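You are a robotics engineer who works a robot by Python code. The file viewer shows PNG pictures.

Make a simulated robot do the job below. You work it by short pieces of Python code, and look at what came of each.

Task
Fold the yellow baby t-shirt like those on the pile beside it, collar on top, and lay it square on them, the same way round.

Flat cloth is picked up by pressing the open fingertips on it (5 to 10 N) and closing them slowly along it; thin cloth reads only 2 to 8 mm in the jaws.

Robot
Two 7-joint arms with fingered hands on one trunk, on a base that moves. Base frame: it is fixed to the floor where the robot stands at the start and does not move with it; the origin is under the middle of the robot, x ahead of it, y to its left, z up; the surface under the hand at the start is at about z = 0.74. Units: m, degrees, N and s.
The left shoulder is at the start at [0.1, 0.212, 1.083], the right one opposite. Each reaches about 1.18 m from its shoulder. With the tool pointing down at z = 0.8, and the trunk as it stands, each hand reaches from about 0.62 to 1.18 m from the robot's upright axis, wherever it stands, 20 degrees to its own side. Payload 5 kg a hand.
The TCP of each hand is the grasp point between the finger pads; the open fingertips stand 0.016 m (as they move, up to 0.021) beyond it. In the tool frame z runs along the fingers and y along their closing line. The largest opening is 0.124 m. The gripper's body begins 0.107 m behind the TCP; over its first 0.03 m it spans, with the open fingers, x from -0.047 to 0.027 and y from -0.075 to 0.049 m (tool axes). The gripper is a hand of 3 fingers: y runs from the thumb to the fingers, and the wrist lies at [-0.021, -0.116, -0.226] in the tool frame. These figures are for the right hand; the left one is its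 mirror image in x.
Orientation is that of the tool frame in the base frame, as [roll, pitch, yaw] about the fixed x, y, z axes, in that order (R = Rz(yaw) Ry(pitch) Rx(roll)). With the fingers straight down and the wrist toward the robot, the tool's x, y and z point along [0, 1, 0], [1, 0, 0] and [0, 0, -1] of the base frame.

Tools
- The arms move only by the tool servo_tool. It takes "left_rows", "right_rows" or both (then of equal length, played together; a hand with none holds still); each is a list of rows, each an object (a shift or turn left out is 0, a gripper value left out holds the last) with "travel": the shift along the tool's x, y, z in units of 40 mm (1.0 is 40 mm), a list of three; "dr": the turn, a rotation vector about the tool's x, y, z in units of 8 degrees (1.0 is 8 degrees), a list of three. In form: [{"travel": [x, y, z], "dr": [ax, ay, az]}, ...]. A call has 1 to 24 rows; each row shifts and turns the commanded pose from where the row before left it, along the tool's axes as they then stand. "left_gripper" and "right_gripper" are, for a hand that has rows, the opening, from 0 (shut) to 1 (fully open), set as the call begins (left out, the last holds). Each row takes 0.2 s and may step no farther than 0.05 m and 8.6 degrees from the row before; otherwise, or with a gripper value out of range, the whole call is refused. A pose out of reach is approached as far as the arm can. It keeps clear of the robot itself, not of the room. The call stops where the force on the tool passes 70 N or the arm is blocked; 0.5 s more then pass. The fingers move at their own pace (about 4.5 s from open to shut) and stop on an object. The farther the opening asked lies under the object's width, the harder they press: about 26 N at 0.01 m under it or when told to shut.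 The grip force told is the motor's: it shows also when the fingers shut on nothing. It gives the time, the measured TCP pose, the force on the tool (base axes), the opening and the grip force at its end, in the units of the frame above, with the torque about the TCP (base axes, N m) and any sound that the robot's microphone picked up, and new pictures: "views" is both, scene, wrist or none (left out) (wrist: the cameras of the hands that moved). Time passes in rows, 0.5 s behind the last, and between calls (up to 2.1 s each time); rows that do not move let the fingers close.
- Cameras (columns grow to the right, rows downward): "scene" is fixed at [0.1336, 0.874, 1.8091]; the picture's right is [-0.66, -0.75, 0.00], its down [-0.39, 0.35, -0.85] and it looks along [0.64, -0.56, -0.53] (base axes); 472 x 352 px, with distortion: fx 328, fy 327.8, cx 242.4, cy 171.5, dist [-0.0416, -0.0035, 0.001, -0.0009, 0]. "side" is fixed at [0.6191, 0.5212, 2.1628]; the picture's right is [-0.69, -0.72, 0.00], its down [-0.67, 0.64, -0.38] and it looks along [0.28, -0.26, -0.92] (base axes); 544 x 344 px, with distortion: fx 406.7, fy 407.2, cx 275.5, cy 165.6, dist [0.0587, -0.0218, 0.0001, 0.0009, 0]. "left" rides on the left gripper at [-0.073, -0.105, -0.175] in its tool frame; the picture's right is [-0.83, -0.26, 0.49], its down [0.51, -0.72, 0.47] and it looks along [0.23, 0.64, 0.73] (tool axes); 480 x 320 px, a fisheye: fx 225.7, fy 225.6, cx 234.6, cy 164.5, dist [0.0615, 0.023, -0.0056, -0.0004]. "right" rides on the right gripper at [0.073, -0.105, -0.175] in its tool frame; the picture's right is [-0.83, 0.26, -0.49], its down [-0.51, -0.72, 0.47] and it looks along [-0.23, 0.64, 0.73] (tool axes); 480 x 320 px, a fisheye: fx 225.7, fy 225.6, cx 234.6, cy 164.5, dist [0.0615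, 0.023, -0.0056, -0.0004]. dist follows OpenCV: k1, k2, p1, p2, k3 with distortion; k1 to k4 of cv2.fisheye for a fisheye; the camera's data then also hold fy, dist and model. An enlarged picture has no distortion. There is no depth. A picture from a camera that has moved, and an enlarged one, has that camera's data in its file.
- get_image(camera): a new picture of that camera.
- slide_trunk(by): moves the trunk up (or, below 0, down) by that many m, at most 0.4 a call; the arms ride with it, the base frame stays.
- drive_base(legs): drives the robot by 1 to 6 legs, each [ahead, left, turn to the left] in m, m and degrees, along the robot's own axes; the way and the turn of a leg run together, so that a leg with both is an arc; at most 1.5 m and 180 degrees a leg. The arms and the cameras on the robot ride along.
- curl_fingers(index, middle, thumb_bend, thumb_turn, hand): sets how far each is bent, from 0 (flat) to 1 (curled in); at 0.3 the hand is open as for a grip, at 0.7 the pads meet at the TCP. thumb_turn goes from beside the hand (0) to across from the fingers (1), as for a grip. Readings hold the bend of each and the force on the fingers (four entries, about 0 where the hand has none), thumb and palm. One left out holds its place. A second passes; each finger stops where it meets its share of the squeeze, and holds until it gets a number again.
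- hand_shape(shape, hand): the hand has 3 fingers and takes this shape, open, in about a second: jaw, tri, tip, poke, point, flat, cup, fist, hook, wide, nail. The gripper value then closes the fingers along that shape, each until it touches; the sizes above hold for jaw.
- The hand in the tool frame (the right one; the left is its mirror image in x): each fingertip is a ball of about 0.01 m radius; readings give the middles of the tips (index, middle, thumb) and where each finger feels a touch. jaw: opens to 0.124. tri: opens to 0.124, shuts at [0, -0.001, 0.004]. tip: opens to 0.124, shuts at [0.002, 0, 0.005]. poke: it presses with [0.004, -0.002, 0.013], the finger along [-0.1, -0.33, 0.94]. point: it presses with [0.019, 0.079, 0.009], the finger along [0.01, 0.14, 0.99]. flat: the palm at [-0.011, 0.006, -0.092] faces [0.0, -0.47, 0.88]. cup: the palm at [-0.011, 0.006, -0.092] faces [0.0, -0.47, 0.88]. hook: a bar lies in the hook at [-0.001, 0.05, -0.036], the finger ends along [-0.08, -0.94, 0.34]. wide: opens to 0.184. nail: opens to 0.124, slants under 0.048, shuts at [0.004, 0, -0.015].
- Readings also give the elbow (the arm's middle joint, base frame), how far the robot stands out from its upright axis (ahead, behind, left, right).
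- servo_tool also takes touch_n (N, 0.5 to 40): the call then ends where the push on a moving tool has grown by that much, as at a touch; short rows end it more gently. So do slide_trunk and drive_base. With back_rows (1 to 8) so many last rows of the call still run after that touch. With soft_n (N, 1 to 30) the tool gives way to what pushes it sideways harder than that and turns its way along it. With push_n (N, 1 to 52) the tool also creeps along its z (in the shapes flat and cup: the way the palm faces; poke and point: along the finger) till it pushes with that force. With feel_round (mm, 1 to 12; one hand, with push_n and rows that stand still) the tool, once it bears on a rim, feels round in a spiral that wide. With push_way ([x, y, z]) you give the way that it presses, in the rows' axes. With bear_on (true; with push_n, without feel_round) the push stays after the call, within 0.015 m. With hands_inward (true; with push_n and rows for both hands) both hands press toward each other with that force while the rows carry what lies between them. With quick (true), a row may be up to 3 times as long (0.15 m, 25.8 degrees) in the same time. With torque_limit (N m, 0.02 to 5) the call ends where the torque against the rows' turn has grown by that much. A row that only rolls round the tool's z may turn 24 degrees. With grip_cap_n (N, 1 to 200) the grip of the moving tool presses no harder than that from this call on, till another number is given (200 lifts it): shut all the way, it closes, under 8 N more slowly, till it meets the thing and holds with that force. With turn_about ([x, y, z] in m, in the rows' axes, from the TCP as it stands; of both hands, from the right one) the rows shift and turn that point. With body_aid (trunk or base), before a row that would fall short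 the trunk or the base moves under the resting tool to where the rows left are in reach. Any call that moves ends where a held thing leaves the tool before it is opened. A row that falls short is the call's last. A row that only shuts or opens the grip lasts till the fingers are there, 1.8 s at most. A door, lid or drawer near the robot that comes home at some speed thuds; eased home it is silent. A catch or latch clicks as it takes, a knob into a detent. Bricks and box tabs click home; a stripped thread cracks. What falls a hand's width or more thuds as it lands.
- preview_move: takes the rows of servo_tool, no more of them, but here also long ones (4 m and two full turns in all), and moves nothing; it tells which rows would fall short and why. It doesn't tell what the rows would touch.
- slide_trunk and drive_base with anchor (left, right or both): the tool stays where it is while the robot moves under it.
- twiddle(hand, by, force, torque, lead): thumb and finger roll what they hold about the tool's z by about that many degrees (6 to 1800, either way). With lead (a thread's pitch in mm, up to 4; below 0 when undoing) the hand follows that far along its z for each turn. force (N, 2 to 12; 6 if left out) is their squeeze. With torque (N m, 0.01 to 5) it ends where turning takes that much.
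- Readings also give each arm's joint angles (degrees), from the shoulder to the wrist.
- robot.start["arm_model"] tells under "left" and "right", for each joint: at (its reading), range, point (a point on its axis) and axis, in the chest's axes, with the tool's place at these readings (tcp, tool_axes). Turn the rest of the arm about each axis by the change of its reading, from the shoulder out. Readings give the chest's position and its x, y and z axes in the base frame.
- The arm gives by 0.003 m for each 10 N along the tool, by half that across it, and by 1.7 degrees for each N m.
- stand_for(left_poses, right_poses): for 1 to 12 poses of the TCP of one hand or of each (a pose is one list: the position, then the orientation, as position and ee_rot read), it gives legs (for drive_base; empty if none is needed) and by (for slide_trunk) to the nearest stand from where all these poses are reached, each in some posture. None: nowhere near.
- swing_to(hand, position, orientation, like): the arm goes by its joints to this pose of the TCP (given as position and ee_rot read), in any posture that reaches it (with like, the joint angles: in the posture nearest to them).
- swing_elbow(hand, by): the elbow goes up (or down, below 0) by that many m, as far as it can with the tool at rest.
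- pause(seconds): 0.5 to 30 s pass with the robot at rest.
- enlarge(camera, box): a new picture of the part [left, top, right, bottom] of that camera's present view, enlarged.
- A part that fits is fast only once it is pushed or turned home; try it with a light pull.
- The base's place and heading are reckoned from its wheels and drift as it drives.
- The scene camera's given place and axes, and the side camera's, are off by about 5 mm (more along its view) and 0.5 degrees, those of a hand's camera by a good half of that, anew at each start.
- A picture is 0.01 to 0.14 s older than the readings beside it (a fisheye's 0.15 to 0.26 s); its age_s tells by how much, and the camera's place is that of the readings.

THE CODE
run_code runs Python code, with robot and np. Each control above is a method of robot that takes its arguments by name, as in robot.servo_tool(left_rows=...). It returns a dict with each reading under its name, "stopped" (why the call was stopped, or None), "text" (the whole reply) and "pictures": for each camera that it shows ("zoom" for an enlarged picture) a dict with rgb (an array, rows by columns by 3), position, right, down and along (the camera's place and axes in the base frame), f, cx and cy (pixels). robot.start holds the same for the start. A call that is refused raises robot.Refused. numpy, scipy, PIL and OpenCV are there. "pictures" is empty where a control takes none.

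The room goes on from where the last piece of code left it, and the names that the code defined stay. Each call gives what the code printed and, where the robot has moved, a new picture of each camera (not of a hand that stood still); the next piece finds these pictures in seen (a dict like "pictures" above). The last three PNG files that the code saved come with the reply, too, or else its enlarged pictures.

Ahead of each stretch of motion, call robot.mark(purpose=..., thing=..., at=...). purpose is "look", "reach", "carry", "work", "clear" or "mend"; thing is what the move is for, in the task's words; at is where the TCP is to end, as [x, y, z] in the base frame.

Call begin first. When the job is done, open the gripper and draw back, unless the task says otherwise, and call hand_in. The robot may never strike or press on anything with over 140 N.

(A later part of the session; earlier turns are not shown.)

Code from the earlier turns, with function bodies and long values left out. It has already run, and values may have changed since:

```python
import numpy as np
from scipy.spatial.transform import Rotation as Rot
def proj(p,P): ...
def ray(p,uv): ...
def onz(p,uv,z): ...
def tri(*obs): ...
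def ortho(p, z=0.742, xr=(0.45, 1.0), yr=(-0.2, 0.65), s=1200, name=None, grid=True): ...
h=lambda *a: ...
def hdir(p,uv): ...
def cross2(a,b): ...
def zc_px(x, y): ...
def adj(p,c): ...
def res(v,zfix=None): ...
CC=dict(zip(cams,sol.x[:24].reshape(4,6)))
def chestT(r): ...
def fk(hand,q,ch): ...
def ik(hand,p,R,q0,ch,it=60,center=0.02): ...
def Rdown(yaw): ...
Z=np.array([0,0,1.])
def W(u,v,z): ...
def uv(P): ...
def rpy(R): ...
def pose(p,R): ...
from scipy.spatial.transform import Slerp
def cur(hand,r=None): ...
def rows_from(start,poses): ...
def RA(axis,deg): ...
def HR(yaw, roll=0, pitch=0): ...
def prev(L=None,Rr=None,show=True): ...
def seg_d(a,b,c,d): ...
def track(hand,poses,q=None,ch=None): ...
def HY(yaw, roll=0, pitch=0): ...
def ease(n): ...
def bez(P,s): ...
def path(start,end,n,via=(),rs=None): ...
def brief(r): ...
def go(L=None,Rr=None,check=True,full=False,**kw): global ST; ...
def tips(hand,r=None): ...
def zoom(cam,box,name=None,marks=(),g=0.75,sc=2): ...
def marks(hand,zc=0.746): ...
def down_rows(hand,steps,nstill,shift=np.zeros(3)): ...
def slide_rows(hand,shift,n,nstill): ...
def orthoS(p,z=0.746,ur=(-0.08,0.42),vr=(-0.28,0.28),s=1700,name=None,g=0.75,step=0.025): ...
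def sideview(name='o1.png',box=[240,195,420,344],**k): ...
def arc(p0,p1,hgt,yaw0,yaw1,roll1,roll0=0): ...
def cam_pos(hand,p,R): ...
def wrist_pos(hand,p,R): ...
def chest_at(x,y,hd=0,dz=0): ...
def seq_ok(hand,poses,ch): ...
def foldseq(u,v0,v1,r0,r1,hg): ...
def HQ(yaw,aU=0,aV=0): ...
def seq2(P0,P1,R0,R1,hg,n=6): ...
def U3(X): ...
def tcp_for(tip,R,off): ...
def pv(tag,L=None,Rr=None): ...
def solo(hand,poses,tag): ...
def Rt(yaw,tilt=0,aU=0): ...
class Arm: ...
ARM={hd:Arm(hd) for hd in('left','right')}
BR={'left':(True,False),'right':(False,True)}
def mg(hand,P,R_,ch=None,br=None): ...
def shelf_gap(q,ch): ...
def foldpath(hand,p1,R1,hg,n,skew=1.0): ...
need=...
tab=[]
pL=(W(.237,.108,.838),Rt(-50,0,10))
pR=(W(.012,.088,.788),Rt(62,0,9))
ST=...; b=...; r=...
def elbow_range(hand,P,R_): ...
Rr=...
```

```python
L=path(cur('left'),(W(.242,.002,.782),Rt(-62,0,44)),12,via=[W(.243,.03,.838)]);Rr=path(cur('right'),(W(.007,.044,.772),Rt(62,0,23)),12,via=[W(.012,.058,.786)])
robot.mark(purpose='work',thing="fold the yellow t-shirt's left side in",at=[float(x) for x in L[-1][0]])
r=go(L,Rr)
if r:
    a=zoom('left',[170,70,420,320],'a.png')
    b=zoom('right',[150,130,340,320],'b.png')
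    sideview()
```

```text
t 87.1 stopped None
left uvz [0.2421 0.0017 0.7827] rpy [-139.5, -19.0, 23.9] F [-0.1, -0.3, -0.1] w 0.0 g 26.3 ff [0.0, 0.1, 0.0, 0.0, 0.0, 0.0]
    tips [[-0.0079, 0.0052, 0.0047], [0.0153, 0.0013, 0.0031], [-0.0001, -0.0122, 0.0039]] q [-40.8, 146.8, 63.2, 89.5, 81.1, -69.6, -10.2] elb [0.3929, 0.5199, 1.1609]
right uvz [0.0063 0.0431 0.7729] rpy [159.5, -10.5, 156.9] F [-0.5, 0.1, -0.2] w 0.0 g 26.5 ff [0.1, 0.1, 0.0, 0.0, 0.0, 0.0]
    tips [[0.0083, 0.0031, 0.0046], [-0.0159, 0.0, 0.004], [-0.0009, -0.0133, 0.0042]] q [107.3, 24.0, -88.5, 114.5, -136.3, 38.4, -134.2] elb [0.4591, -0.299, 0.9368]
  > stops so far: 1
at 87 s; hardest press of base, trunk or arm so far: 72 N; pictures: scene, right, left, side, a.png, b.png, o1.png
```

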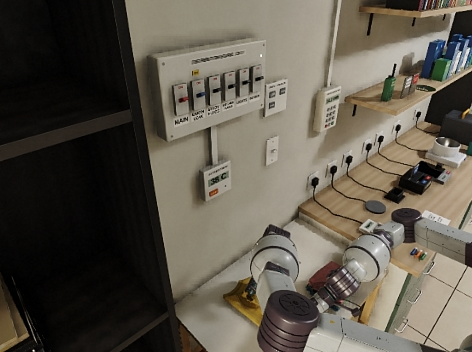

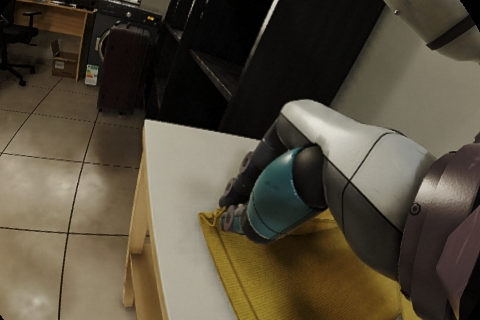

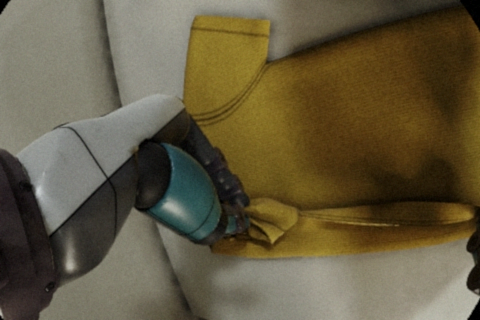

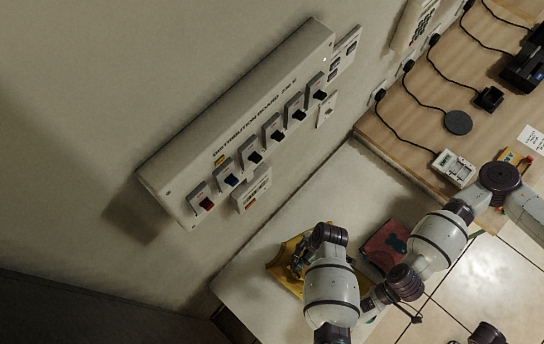

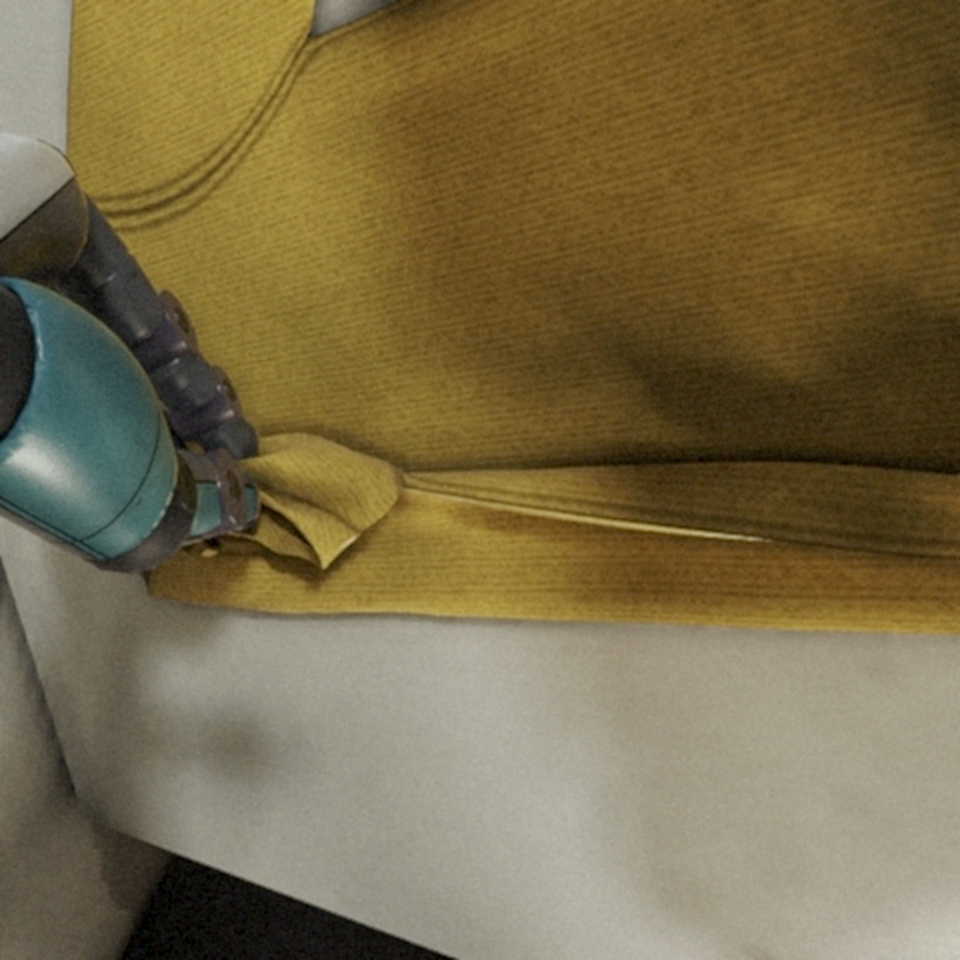

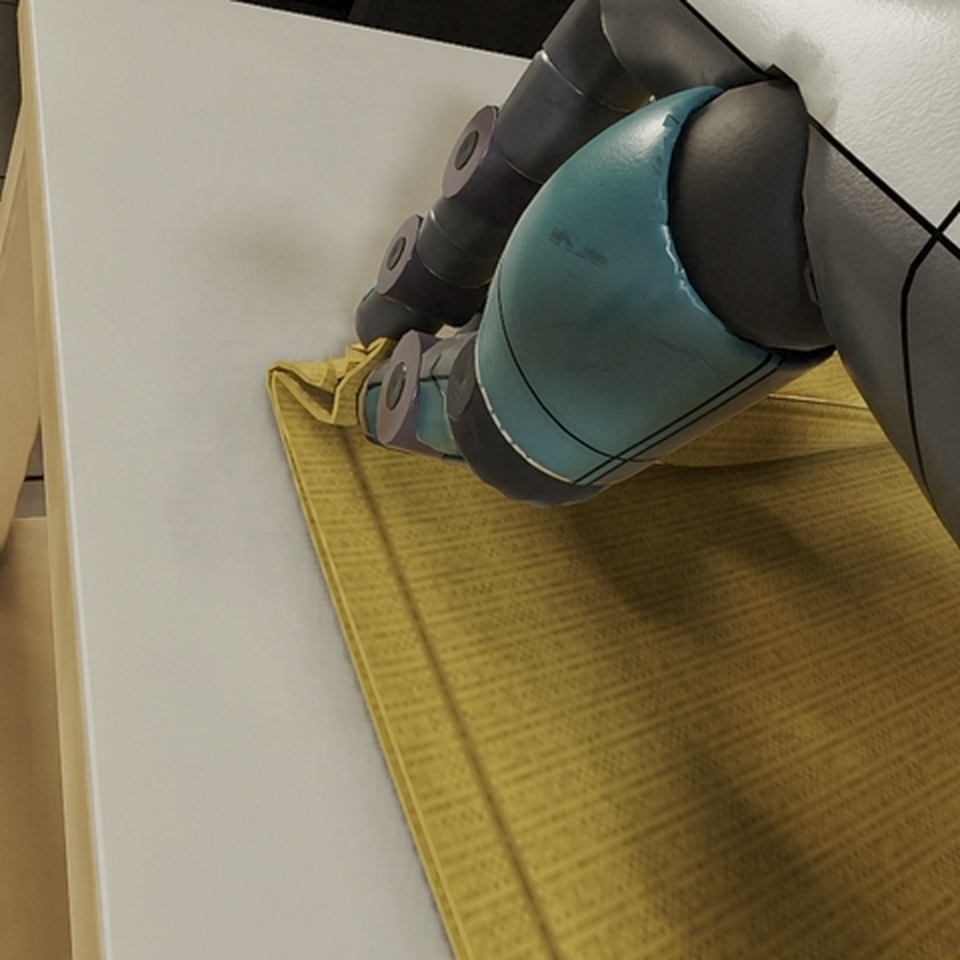

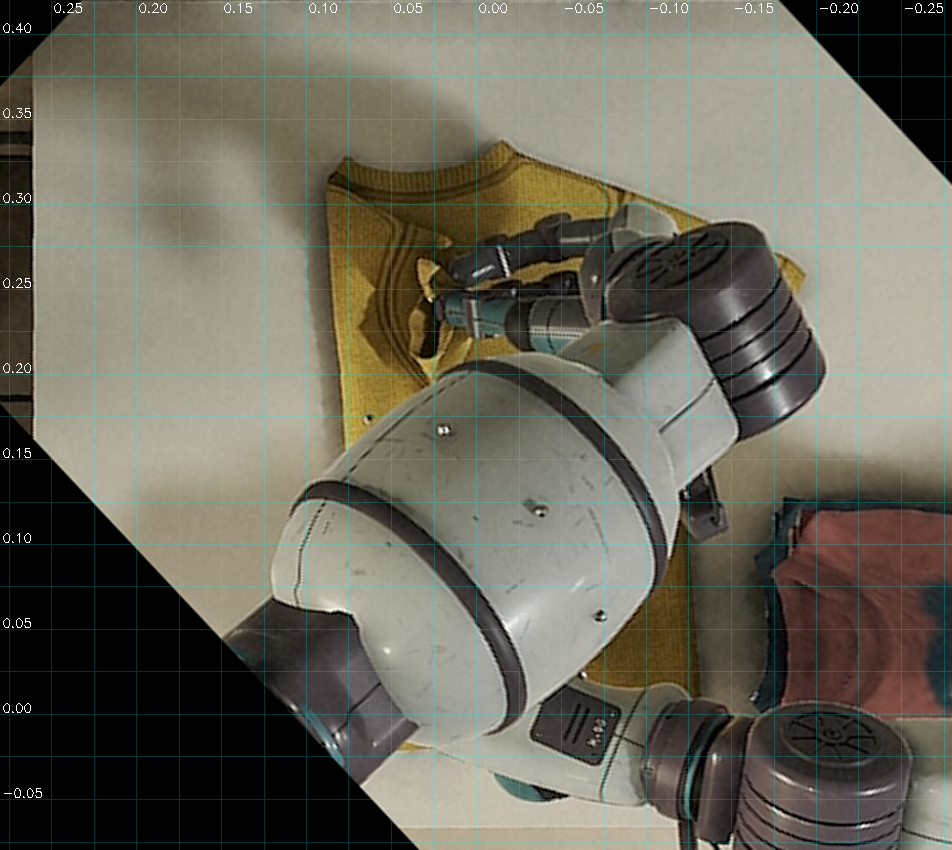

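```python
orthoS(a,name='o2.png',z=0.755,ur=(-0.03,0.35),vr=(-0.14,0.13),s=2400)
orthoS(b,name='o3.png',z=0.752,ur=(-0.05,0.2),vr=(-0.14,0.16),s=3000)
c=adj(zoom('side',[258,230,330,300],'c.png'),CC['side'])
```

```text
at 87 s; hardest press of base, trunk or arm so far: 72 N; pictures: o2.png, o3.png, c.png
```

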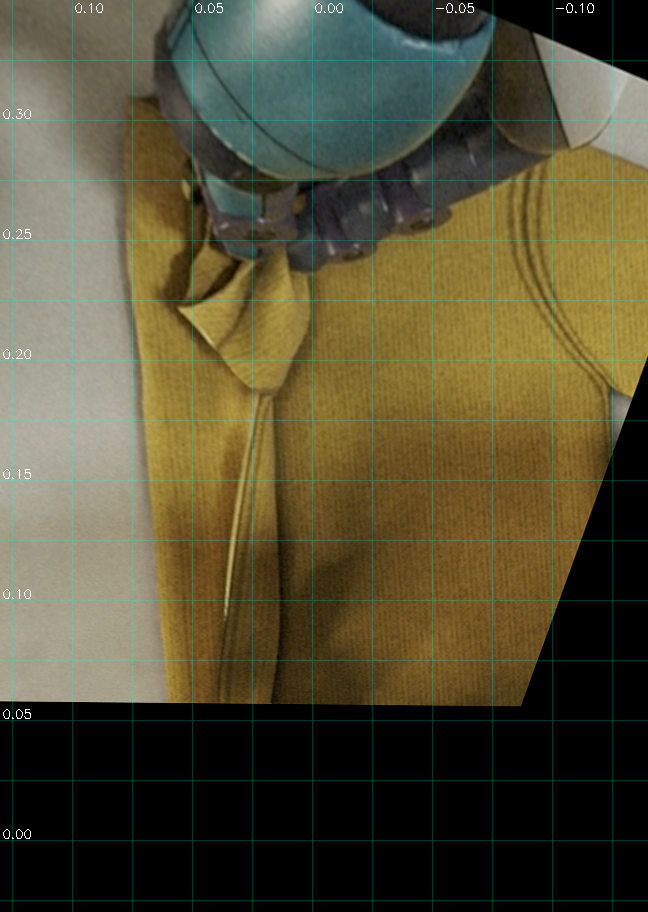

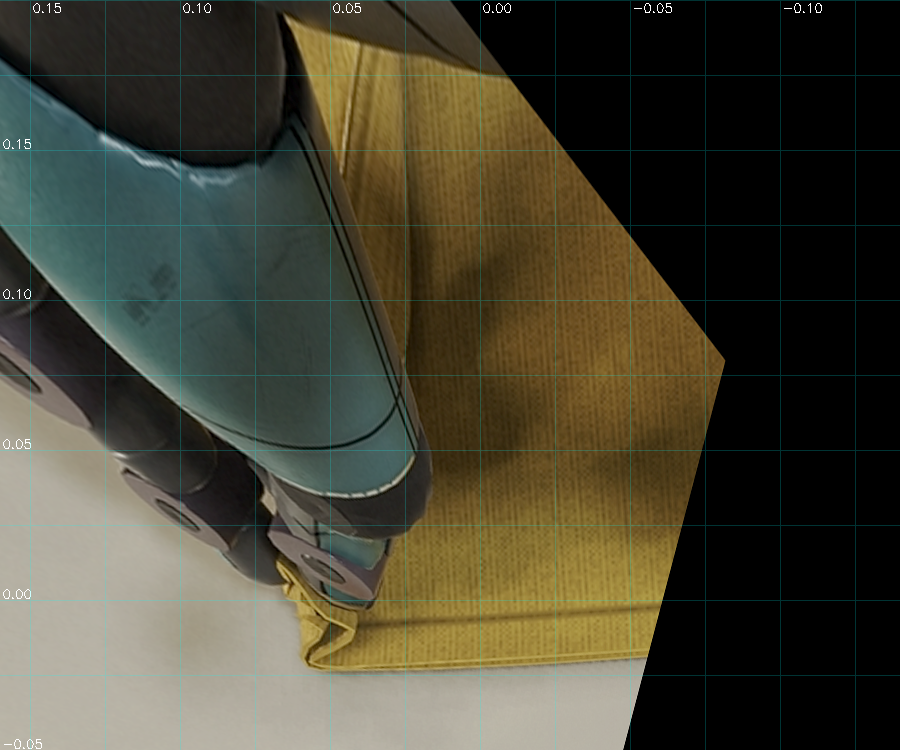

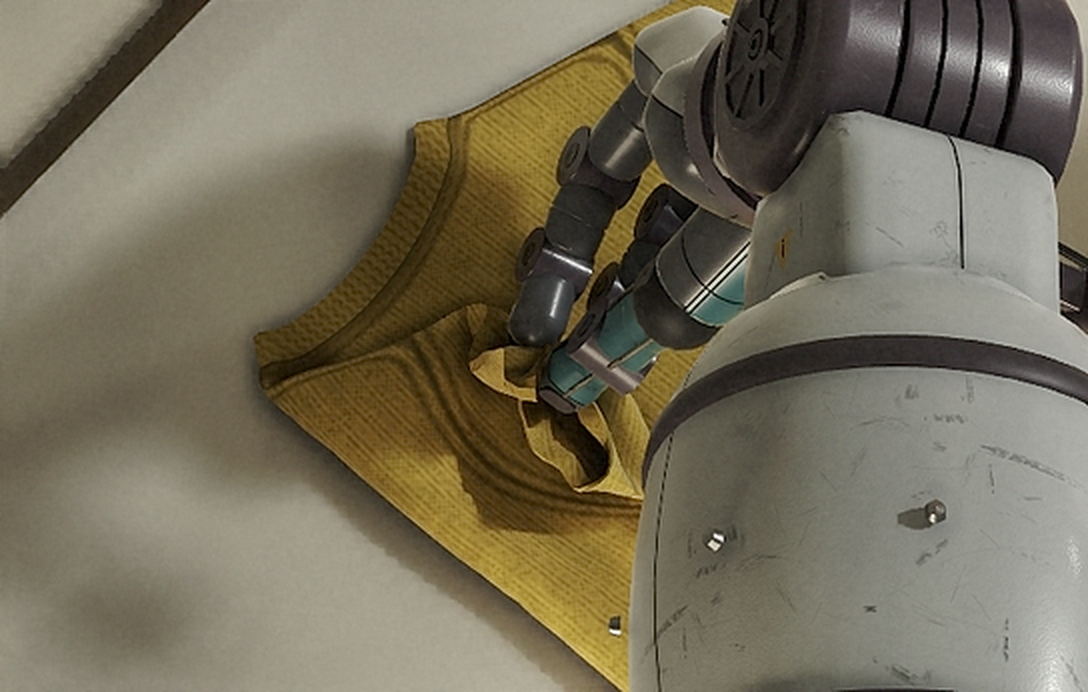

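```python
pl,Rl=cur('left');pr,Rr_=cur('right')
sl=Slerp([0,1],Rot.from_matrix([Rl,Rt(-68,0,4)]));sr=Slerp([0,1],Rot.from_matrix([Rr_,Rt(66,0,0)]))
k=[.05,.2,.45,.7,.9,1,1,1,1,1,1,1,1,1,1]
Lp=[(.242,.002,.7827),(.243,.002,.782),(.244,.002,.781),(.246,.001,.779),(.248,-.002,.778),(.249,-.008,.777),(.249,-.018,.776),(.249,-.030,.775),(.248,-.043,.773),(.247,-.056,.772),(.246,-.068,.772),(.245,-.078,.778),(.243,-.083,.795),(.24,-.085,.815),(.238,-.085,.83)]
Rp=[(.006,.043,.773),(.006,.044,.7735),(.006,.045,.774),(.006,.046,.774),(.006,.045,.774),(.006,.041,.7735),(.006,.033,.773),(.006,.023,.7725),(.006,.012,.772),(.006,.001,.771),(.006,-.010,.771),(.006,-.02,.776),(.004,-.027,.793),(.002,-.03,.813),(0,-.03,.83)]
L=[(W(*p),sl(s).as_matrix()) for p,s in zip(Lp,k)];Rr=[(W(*p),sr(s).as_matrix()) for p,s in zip(Rp,k)]
robot.mark(purpose='clear',thing="let go of the yellow t-shirt's left side and brush its edge over",at=[float(x) for x in L[-1][0]])
r=go(L,Rr,left_gripper=0.31,right_gripper=0.3)
if r:
    a=zoom('left',[170,70,420,320],'a.png')
    b=zoom('right',[150,130,340,320],'b.png')
    sideview()
```

```text
Traceback (most recent call last):
  File "code62", line 9, in <module>
    r=go(L,Rr,left_gripper=0.31,right_gripper=0.3)
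  File "code11", line 29, in go
    r=robot.servo_tool(**a,**kw);ST=r
Refused: row 3 steps farther than a row can; nothing moved
at 87 s; hardest press of base, trunk or arm so far: 72 N; pictures: scene, side
```

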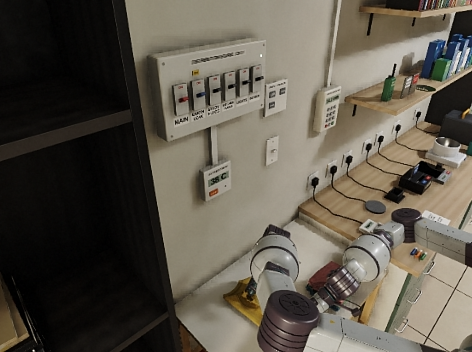

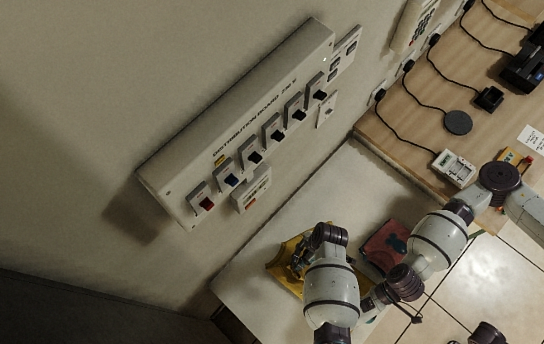

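```python
k=[0,.05,.2,.39,.58,.76,.9,.98,1,1,1,1,1,1,1,1]
Lp2=[Lp[0]]+Lp;Rp2=[Rp[0]]+Rp
L=[(W(*p),sl(s).as_matrix()) for p,s in zip(Lp2,k)];Rr=[(W(*p),sr(s).as_matrix()) for p,s in zip(Rp2,k)]
robot.mark(purpose='clear',thing="let go of the yellow t-shirt's left side and brush its edge over",at=[float(x) for x in L[-1][0]])
r=go(L,Rr,left_gripper=0.31,right_gripper=0.3)
if r:
    a=zoom('left',[170,70,420,320],'a.png')
    b=zoom('right',[150,130,340,320],'b.png')
    sideview()
```

```text
t 91.6 stopped None
left uvz [ 0.238  -0.0852  0.8289] rpy [-176.4, -1.7, 24.9] F [-0.2, -0.1, -0.2] w 0.0389 g 0.0 ff [0.1, 0.0, 0.0, 0.1, 0.0, 0.0]
    tips [[-0.0088, 0.0291, 0.0036], [0.0161, 0.0294, 0.0051], [-0.0001, -0.0303, 0.0044]] q [-48.3, 136.7, 79.1, 89.1, 108.5, -52.1, -29.6] elb [0.3489, 0.584, 1.114]
right uvz [ 7.000e-04 -2.900e-02  8.295e-01] rpy [179.6, -0.2, 159.0] F [-0.2, 0.0, 0.0] w 0.0365 g 0.0 ff [0.0, 0.0, 0.0, 0.1, 0.0, 0.1]
    tips [[0.008, 0.0278, 0.0056], [-0.0165, 0.0281, 0.0054], [0.0005, -0.0299, 0.0039]] q [124.9, 23.8, -92.6, 116.8, -112.3, 55.3, -145.8] elb [0.4838, -0.295, 1.0731]
  > stops so far: 1
at 92 s; hardest press of base, trunk or arm so far: 72 N; pictures: scene, right, left, side, a.png, b.png, o1.png
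```

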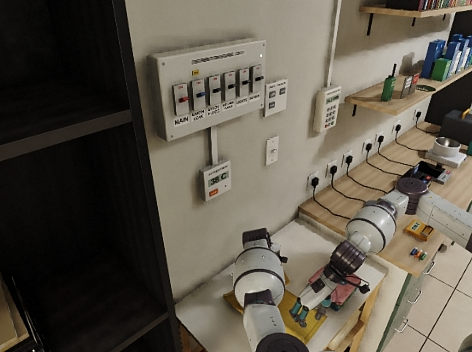

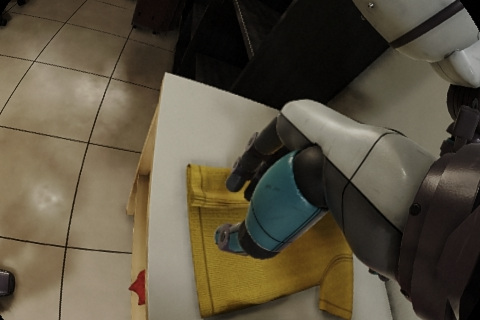

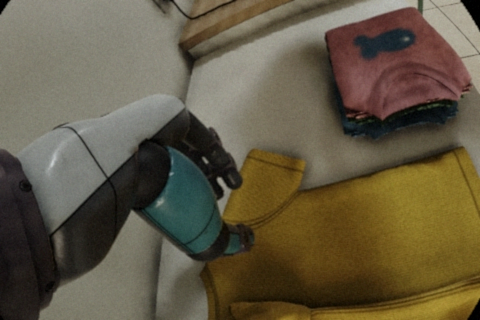

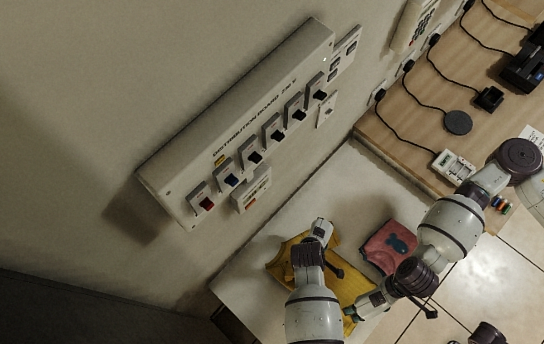

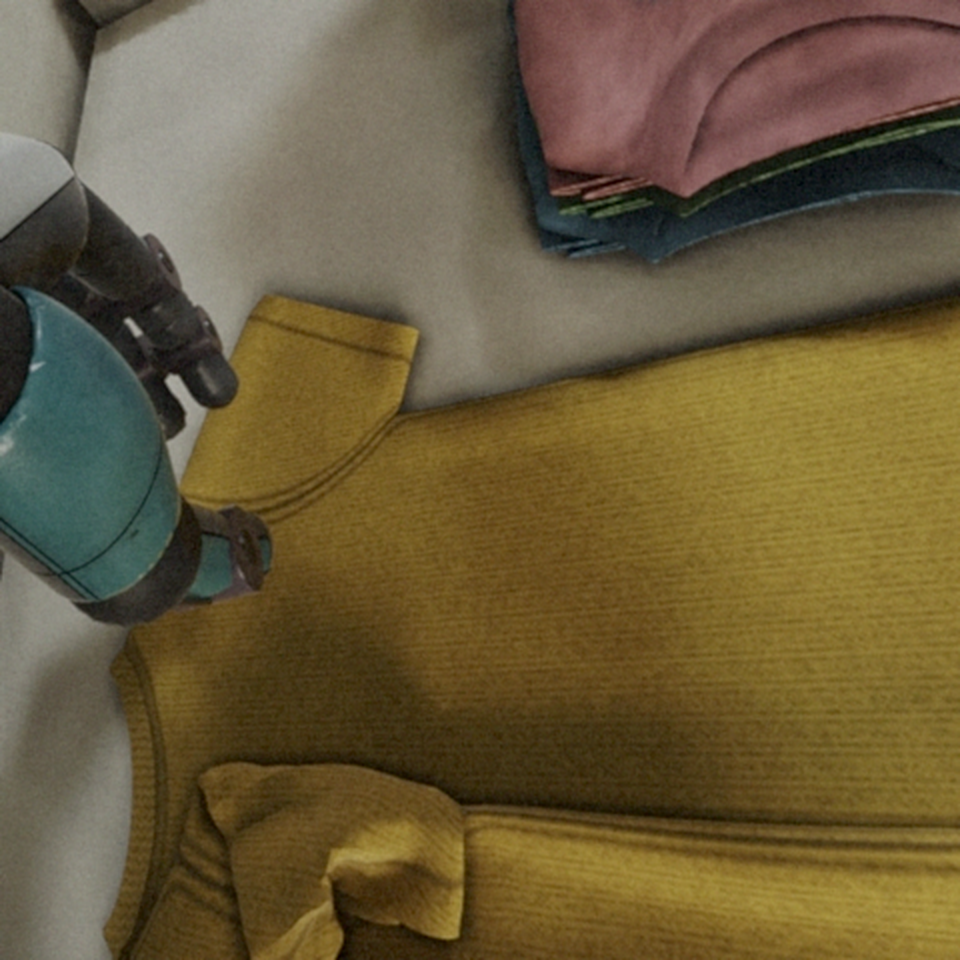

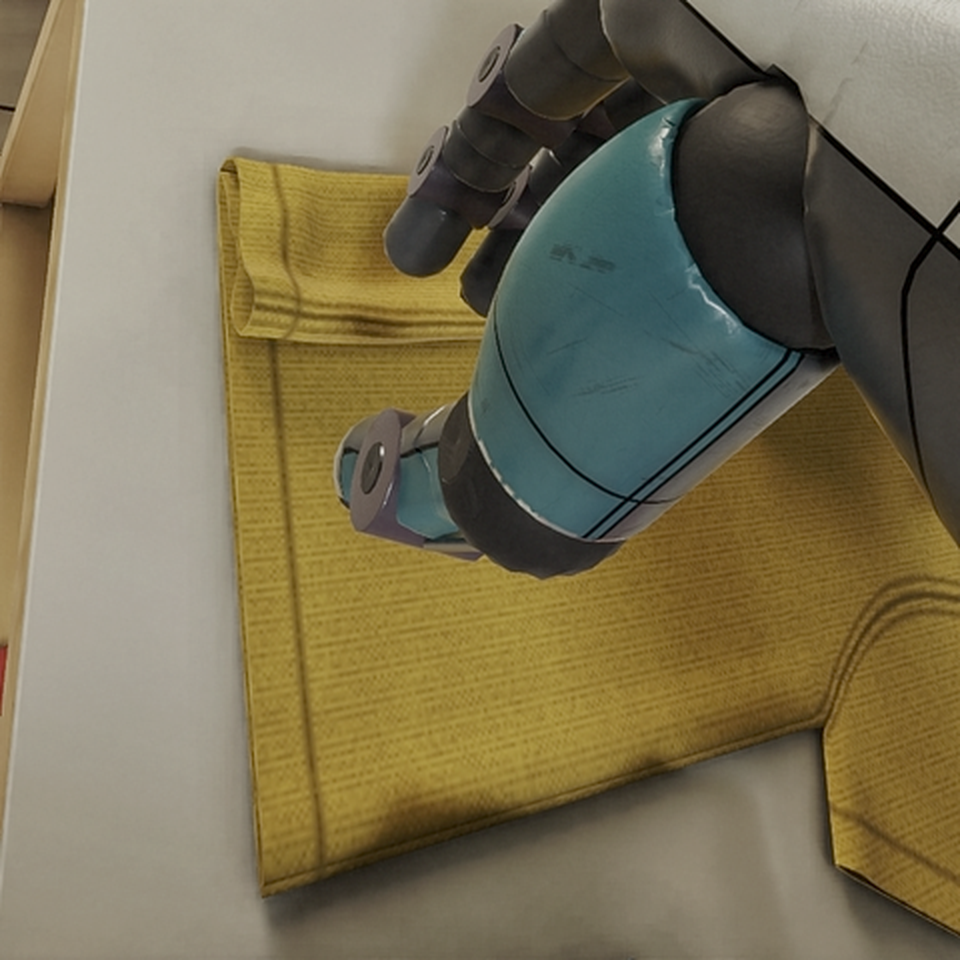

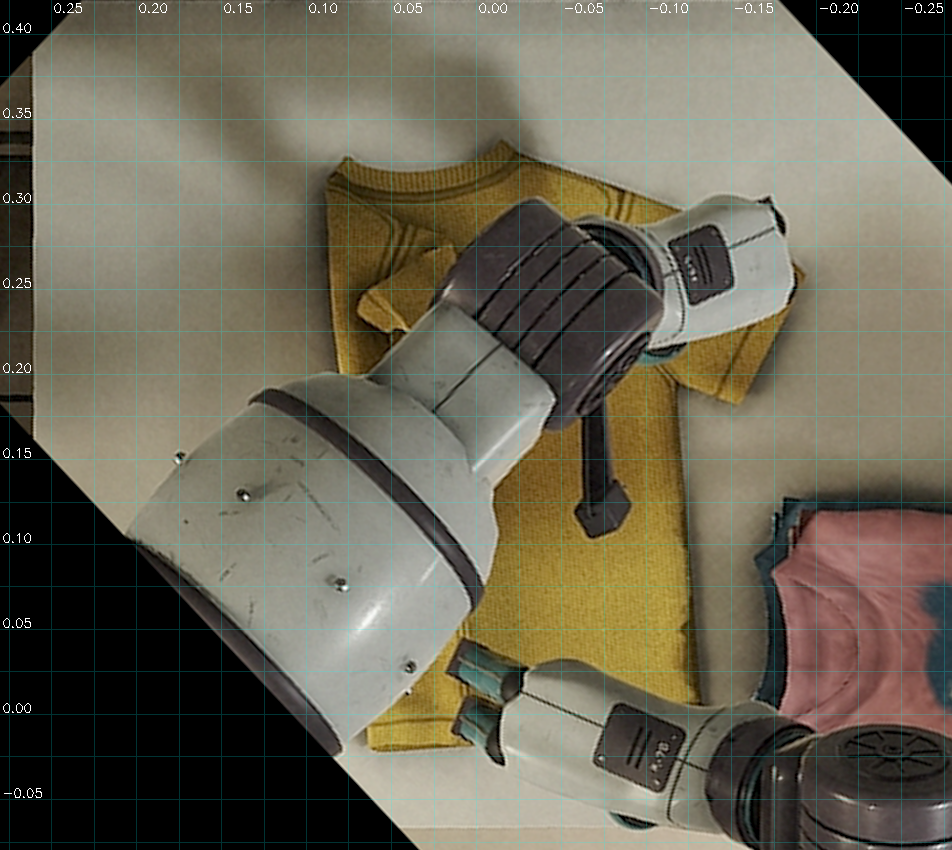

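```python
a=zoom('left',[200,260,340,320],'a.png')
c=adj(zoom('side',[258,235,320,295],'c.png'),CC['side'])
b=adj(zoom('scene',[210,270,270,325],'b.png'),CC['scene'])
```

```text
at 92 s; hardest press of base, trunk or arm so far: 72 N; pictures: a.png, c.png, b.png
```

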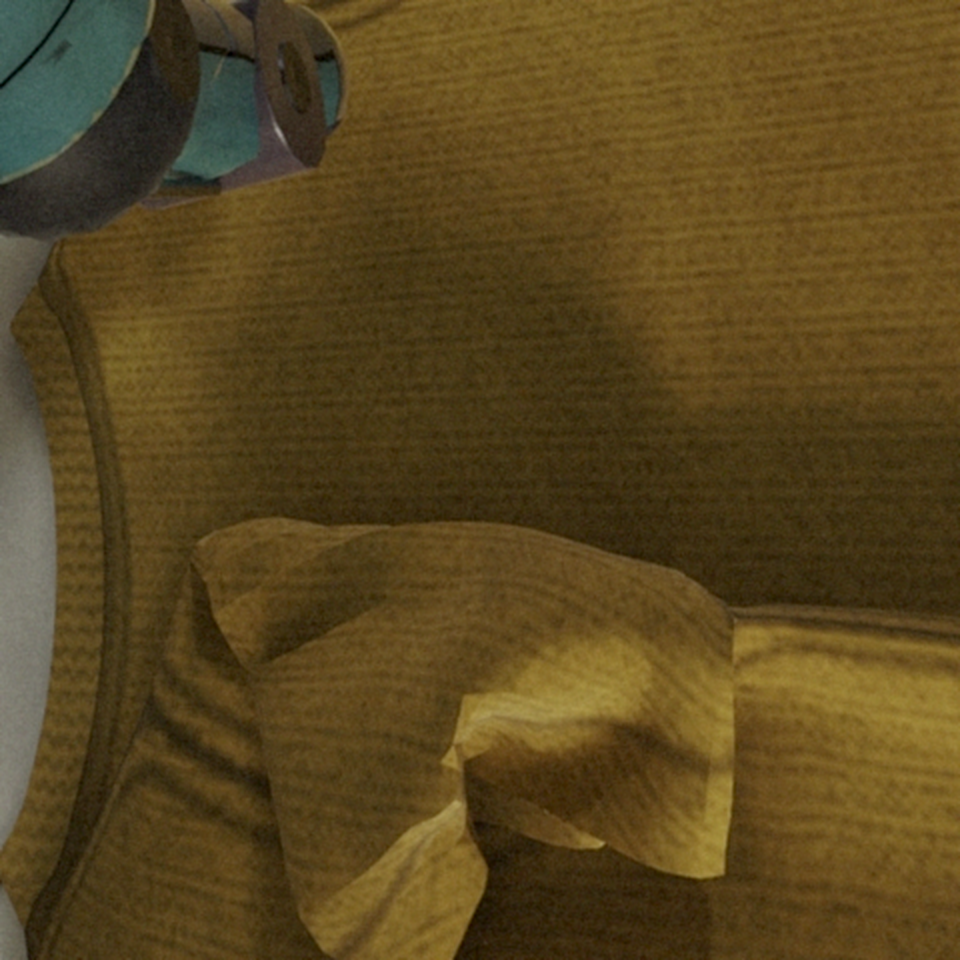

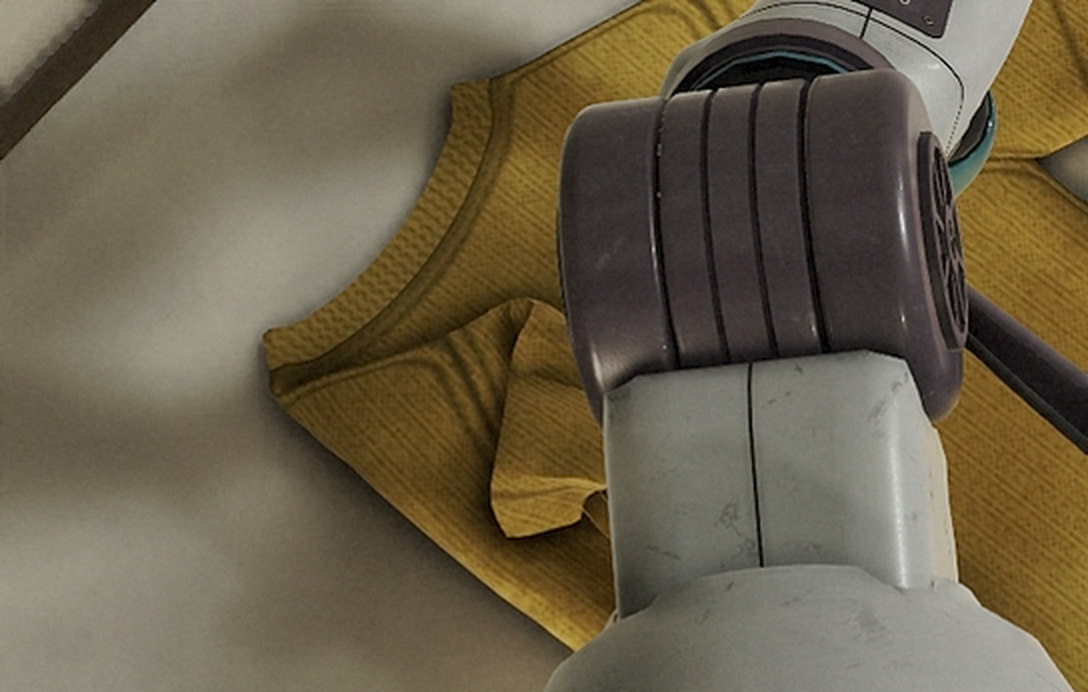

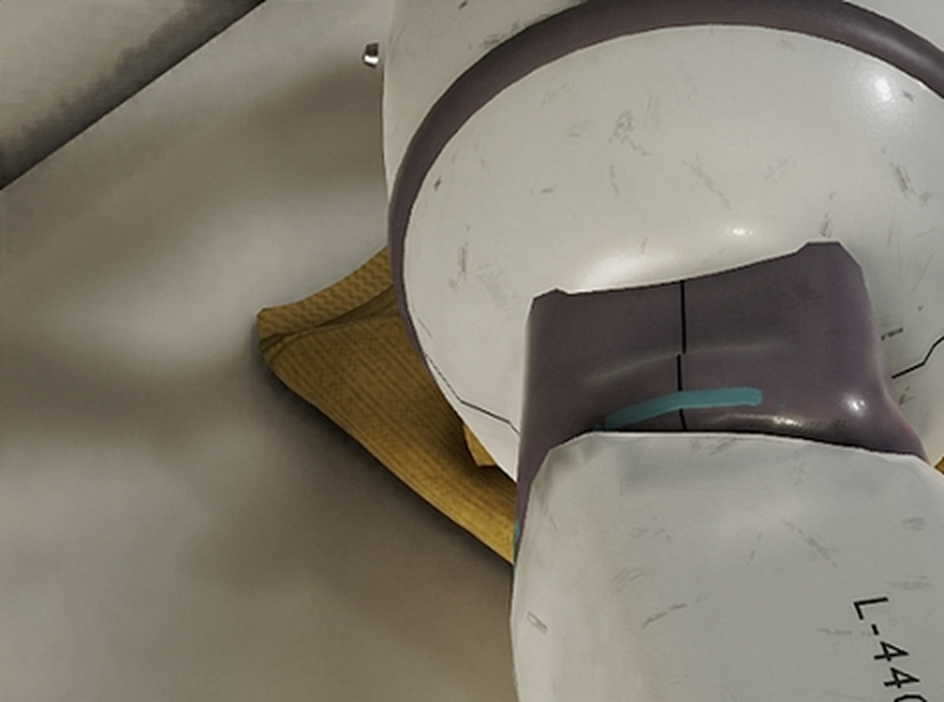

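```python
thumb=np.array(ST['left_fingertips'][2]);RL=Rt(-62,-16)
pL=tcp_for(W(.200,.085,.800),RL,thumb)
print('wrist',wrist_pos('left',pL,RL).round(3))
L=path(cur('left'),(pL,RL),10,via=[W(.225,.0,.85)])
Rr=path(cur('right'),(W(.14,-.19,.87),Rt(35)),10,via=[W(.04,-.1,.88)])
robot.mark(purpose='mend',thing="turn the yellow t-shirt's left sleeve end over",at=[float(x) for x in pL])
r=go(L,Rr)
if r:
    print('gap',shelf_gap(ST['left_joint angles'],chestT(ST)))
    a=zoom('left',[190,140,340,290],'a.png',marks=[(t,'cyan') for t in tips('left')]+[(np.r_[tips('left')[2][:2],0.762],'red')])
    P=proj(seen['right'] if False else robot.get_image(camera='right')['pictures']['right'],W(.22,.04,.77))
    c=zoom('right',[P[0]-50,P[1]-50,P[0]+50,P[1]+50],'c.png')
    sideview()
```

```text
wrist [0.626 0.525 0.998]
t 94.1 stopped None
left uvz [0.2125 0.0603 0.8131] rpy [164.1, 0.0, 30.7] F [-0.2, -0.1, -0.2] w 0.0389 g 0.1 ff [0.0, 0.0, 0.0, 0.0, 0.1, 0.0]
    tips [[-0.0088, 0.0291, 0.0036], [0.0161, 0.0294, 0.0051], [-0.0001, -0.0303, 0.0044]] q [-52.9, 117.2, 78.7, 92.5, 132.7, -39.9, -56.9] elb [0.222, 0.684, 1.08]
right uvz [ 0.1399 -0.1903  0.8708] rpy [-179.8, 0.3, 127.9] F [0.0, 0.3, 0.0] w 0.0365 g 0.1 ff [0.0, 0.0, 0.0, 0.0, 0.0, 0.1]
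    tips [[0.008, 0.0278, 0.0056], [-0.0165, 0.0281, 0.0054], [0.0005, -0.0299, 0.0039]] q [128.6, 37.7, -91.1, 113.1, -114.6, 63.0, -132.6] elb [0.4389, -0.4021, 1.099]
  > stops so far: 1
gap 0.12181216683499657
at 94 s; hardest press of base, trunk or arm so far: 72 N; pictures: scene, right, left, side, a.png, c.png, o1.png
```

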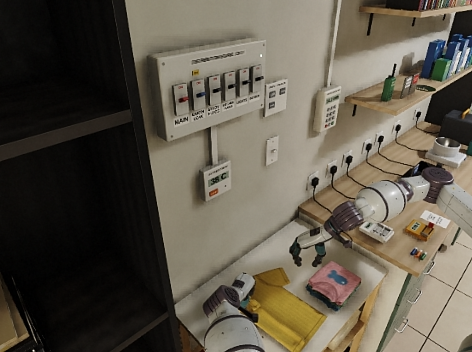

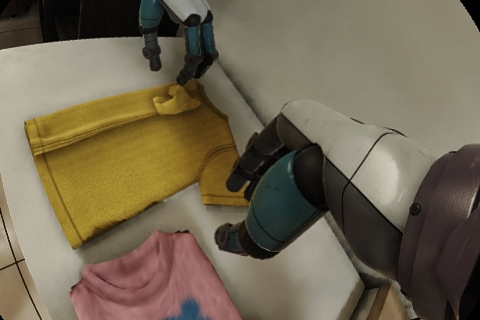

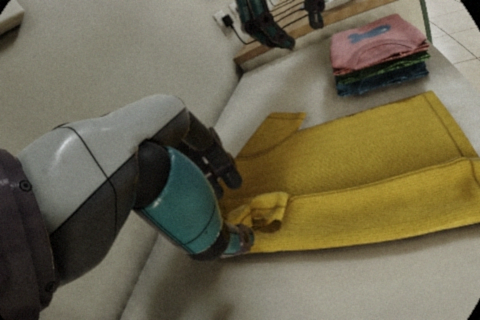

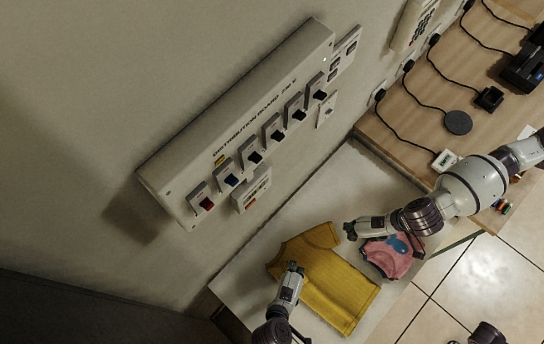

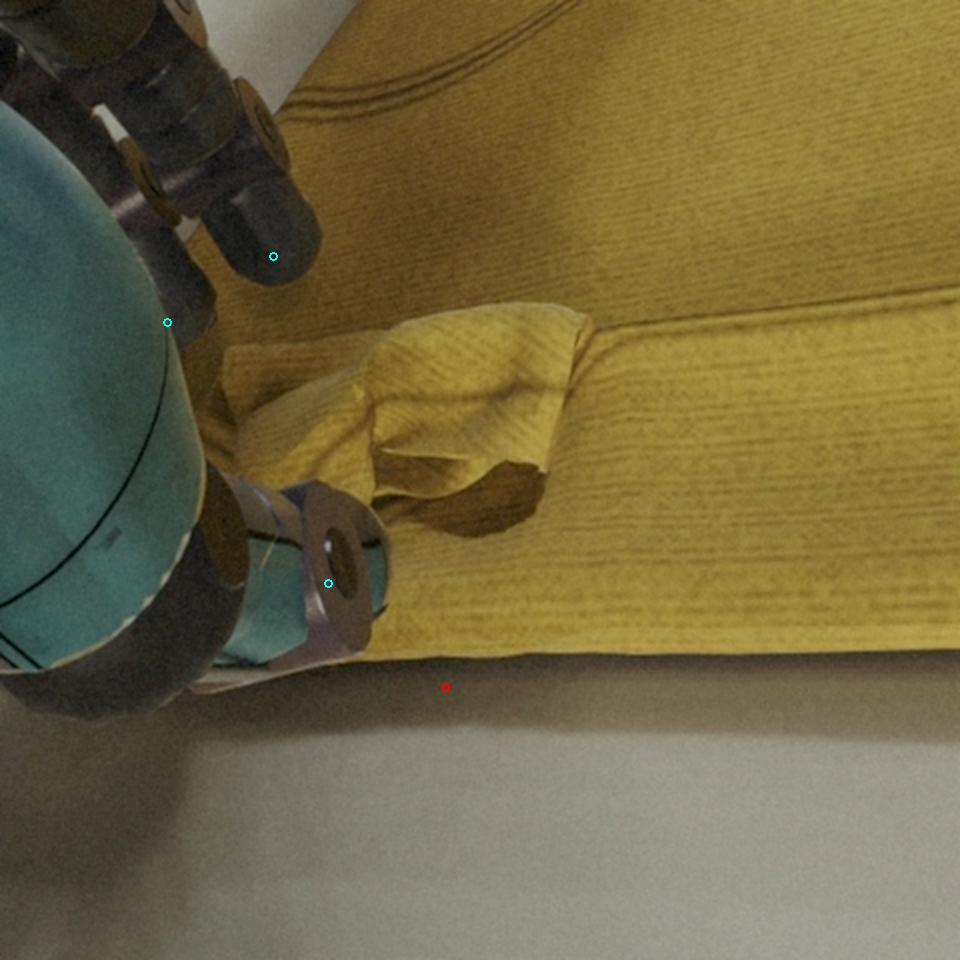

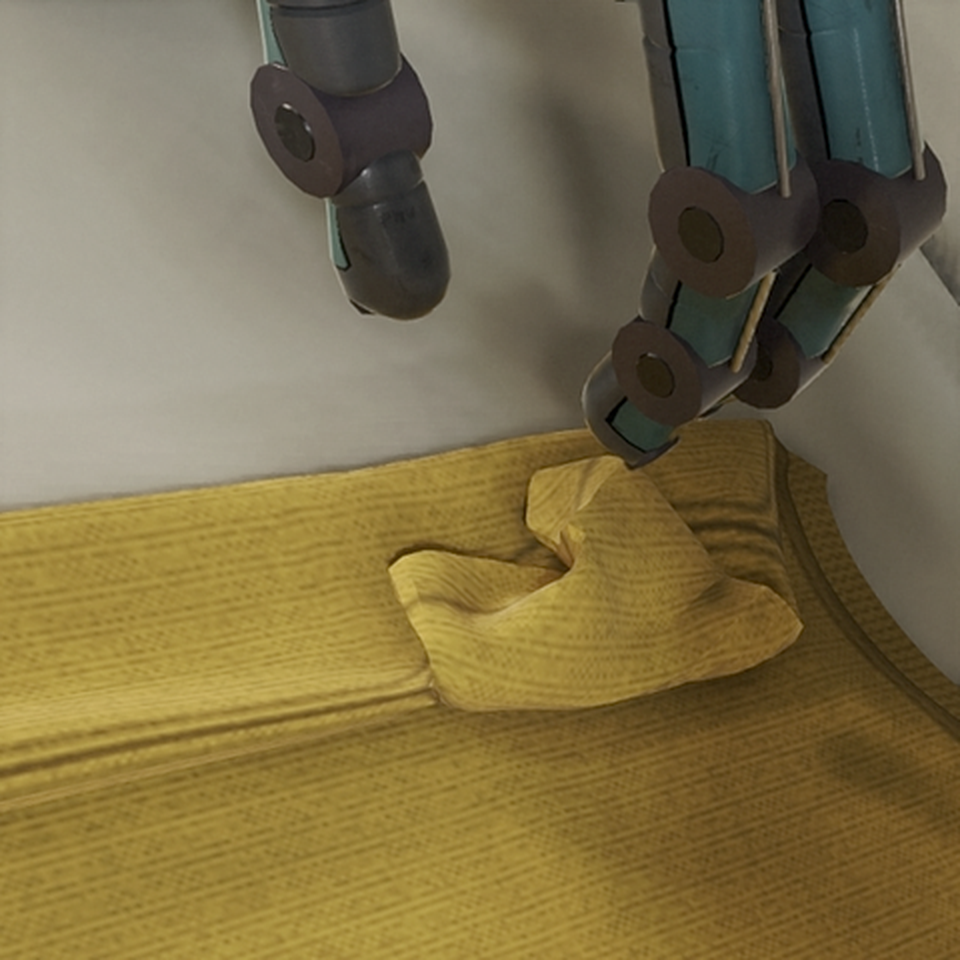

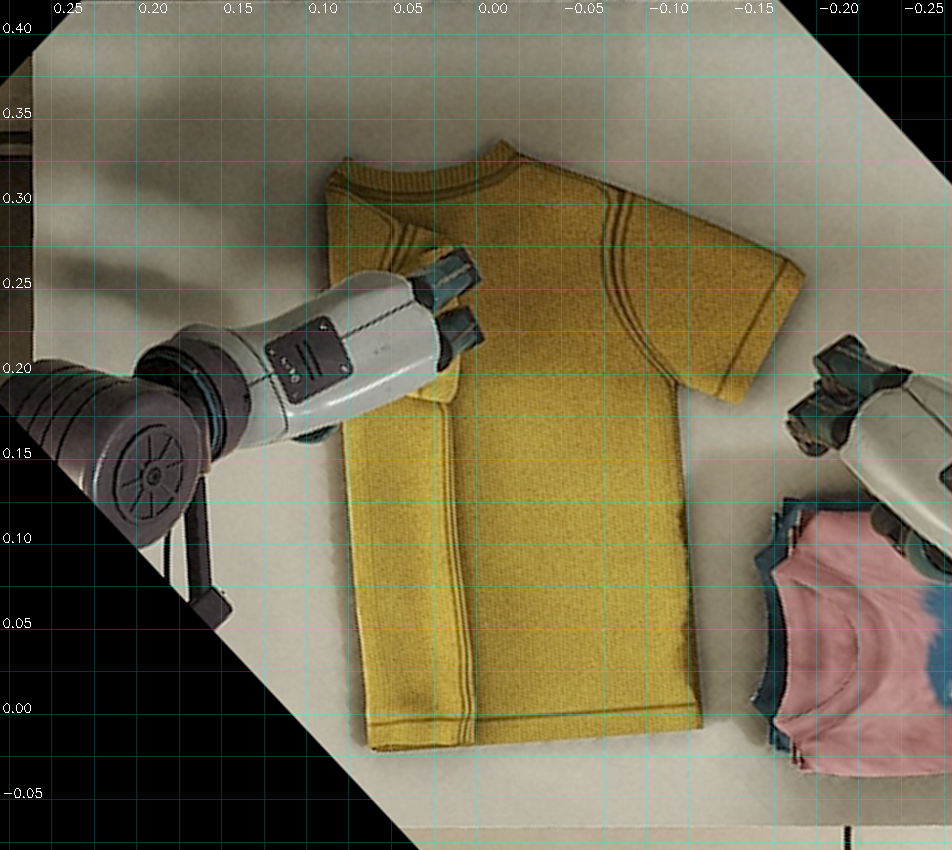

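```python
for n,ob in {'near corner':[(a,(547,472)),(c,(390,567))],'pit':[(a,(592,328)),(c,(437,700))],'bend top':[(a,(225,350)),(c,(801,628))],'ridge':[(a,(365,390)),(c,(578,528))],'near low':[(a,(440,497)),(c,(430,550))]}.items():
    X,e=tri(*[(p,h(*q)) for p,q in ob]);print(n,U3(X),e)
for z in(.757,.765,.775):print(z,'far tip',U3(onz(c,h(531,478),z)),U3(onz(c,h(612,456),z)),'low edge',U3(onz(a,h(430,498),z)),'fold',U3(onz(a,h(445,657),z)))
print([U3(t) for t in tips('left')])
```

```text
near corner [0.1894 0.0427 0.7603] [0.0012, 0.0012]
pit [0.1843 0.0102 0.7597] [0.0004, 0.0004]
bend top [0.2746 0.0105 0.7659] [0.0011, 0.0011]
ridge [0.2224 0.0332 0.778 ] [0.001, 0.001]
near low [0.206  0.0486 0.7598] [0.0037, 0.0037]
0.757 far tip [0.2363 0.066  0.757 ] [0.26   0.0707 0.757 ] low edge [0.2147 0.046  0.757 ] fold [0.2039 0.0777 0.757 ]
0.765 far tip [0.2301 0.059  0.765 ] [0.2532 0.0635 0.765 ] low edge [0.2092 0.0505 0.765 ] fold [0.1988 0.0809 0.765 ]
0.775 far tip [0.2224 0.0502 0.775 ] [0.2446 0.0546 0.775 ] low edge [0.2022 0.0562 0.775 ] fold [0.1925 0.085  0.775 ]
[array([0.2182, 0.0305, 0.8176]), array([0.2406, 0.0415, 0.8162]), array([0.1995, 0.0849, 0.8006])]
at 94 s; hardest press of base, trunk or arm so far: 72 N; pictures: none, as the robot has not moved
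```

```python
RL=Rt(-62,-16)
th=[(.203,.079,.792),(.207,.071,.780),(.210,.065,.770),(.212,.061,.7655),(.213,.058,.765)]
L=[(tcp_for(W(*t),RL,thumb),RL) for t in th]
robot.mark(purpose='mend',thing="grip the yellow t-shirt's left cuff",at=[float(x) for x in L[-1][0]])
r=go(L,None)
p,R=cur('left')
r=go([(p-Z*0.002*min(1,(i+1)/5),R) for i in range(9)],None,left_gripper=0.0)
print([U3(t) for t in tips('left')])
a=zoom('left',[190,140,340,290],'a.png')
c=zoom('right',[P[0]-50,P[1]-50,P[0]+50,P[1]+50],'c.png')
```

```text
t 95.6 stopped None
left uvz [0.2266 0.034  0.7779] rpy [164.1, 0.1, 31.2] F [-0.3, 0.1, -0.2] w 0.0389 g 0.0 ff [0.1, 0.1, 0.1, 0.1, 0.0, 0.0]
    tips [[-0.0088, 0.0291, 0.0036], [0.0161, 0.0294, 0.0051], [-0.0001, -0.0303, 0.0044]] q [-53.3, 120.9, 74.7, 90.8, 134.9, -35.1, -58.8] elb [0.248, 0.6679, 1.0768]
right uvz [ 0.1397 -0.1902  0.8706] rpy [-179.8, 0.4, 127.9] F [-0.2, -0.2, -0.1] w 0.0365 g 0.0 ff [0.0, 0.0, 0.0, 0.0, 0.1, 0.0]
    tips [[0.008, 0.0278, 0.0056], [-0.0165, 0.0281, 0.0054], [0.0005, -0.0299, 0.0039]] q [128.5, 37.7, -91.1, 113.1, -114.8, 63.0, -132.5] elb [0.4389, -0.4021, 1.099]
  > stops so far: 1
t 99.7 stopped None
left uvz [0.2269 0.0337 0.7756] rpy [164.1, 0.1, 31.2] F [-0.3, 0.0, 0.0] w 0.0 g 25.9 ff [0.1, 0.1, 0.0, 0.1, 0.0, 0.0]
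    tips [[-0.0045, 0.007, 0.0048], [0.0168, 0.0041, 0.0047], [0.0031, -0.0054, 0.0042]] q [-53.5, 121.0, 74.7, 90.7, 135.1, -35.0, -59.0] elb [0.249, 0.6681, 1.076]
right uvz [ 0.1397 -0.1902  0.8706] rpy [-179.8, 0.4, 127.9] F [-0.1, 0.1, 0.1] w 0.0365 g 0.0 ff [0.1, 0.0, 0.0, 0.0, 0.0, 0.0]
    tips [[0.008, 0.0278, 0.0056], [-0.0165, 0.0281, 0.0054], [0.0005, -0.0299, 0.0039]] q [128.5, 37.7, -91.1, 113.1, -114.8, 63.0, -132.5] elb [0.4389, -0.4021, 1.099]
  > stops so far: 1
[array([0.2267, 0.0245, 0.7729]), array([0.2441, 0.037 , 0.7722]), array([0.2277, 0.0387, 0.7701])]
at 100 s; hardest press of base, trunk or arm so far: 72 N; pictures: scene, left, side, a.png, c.png
```

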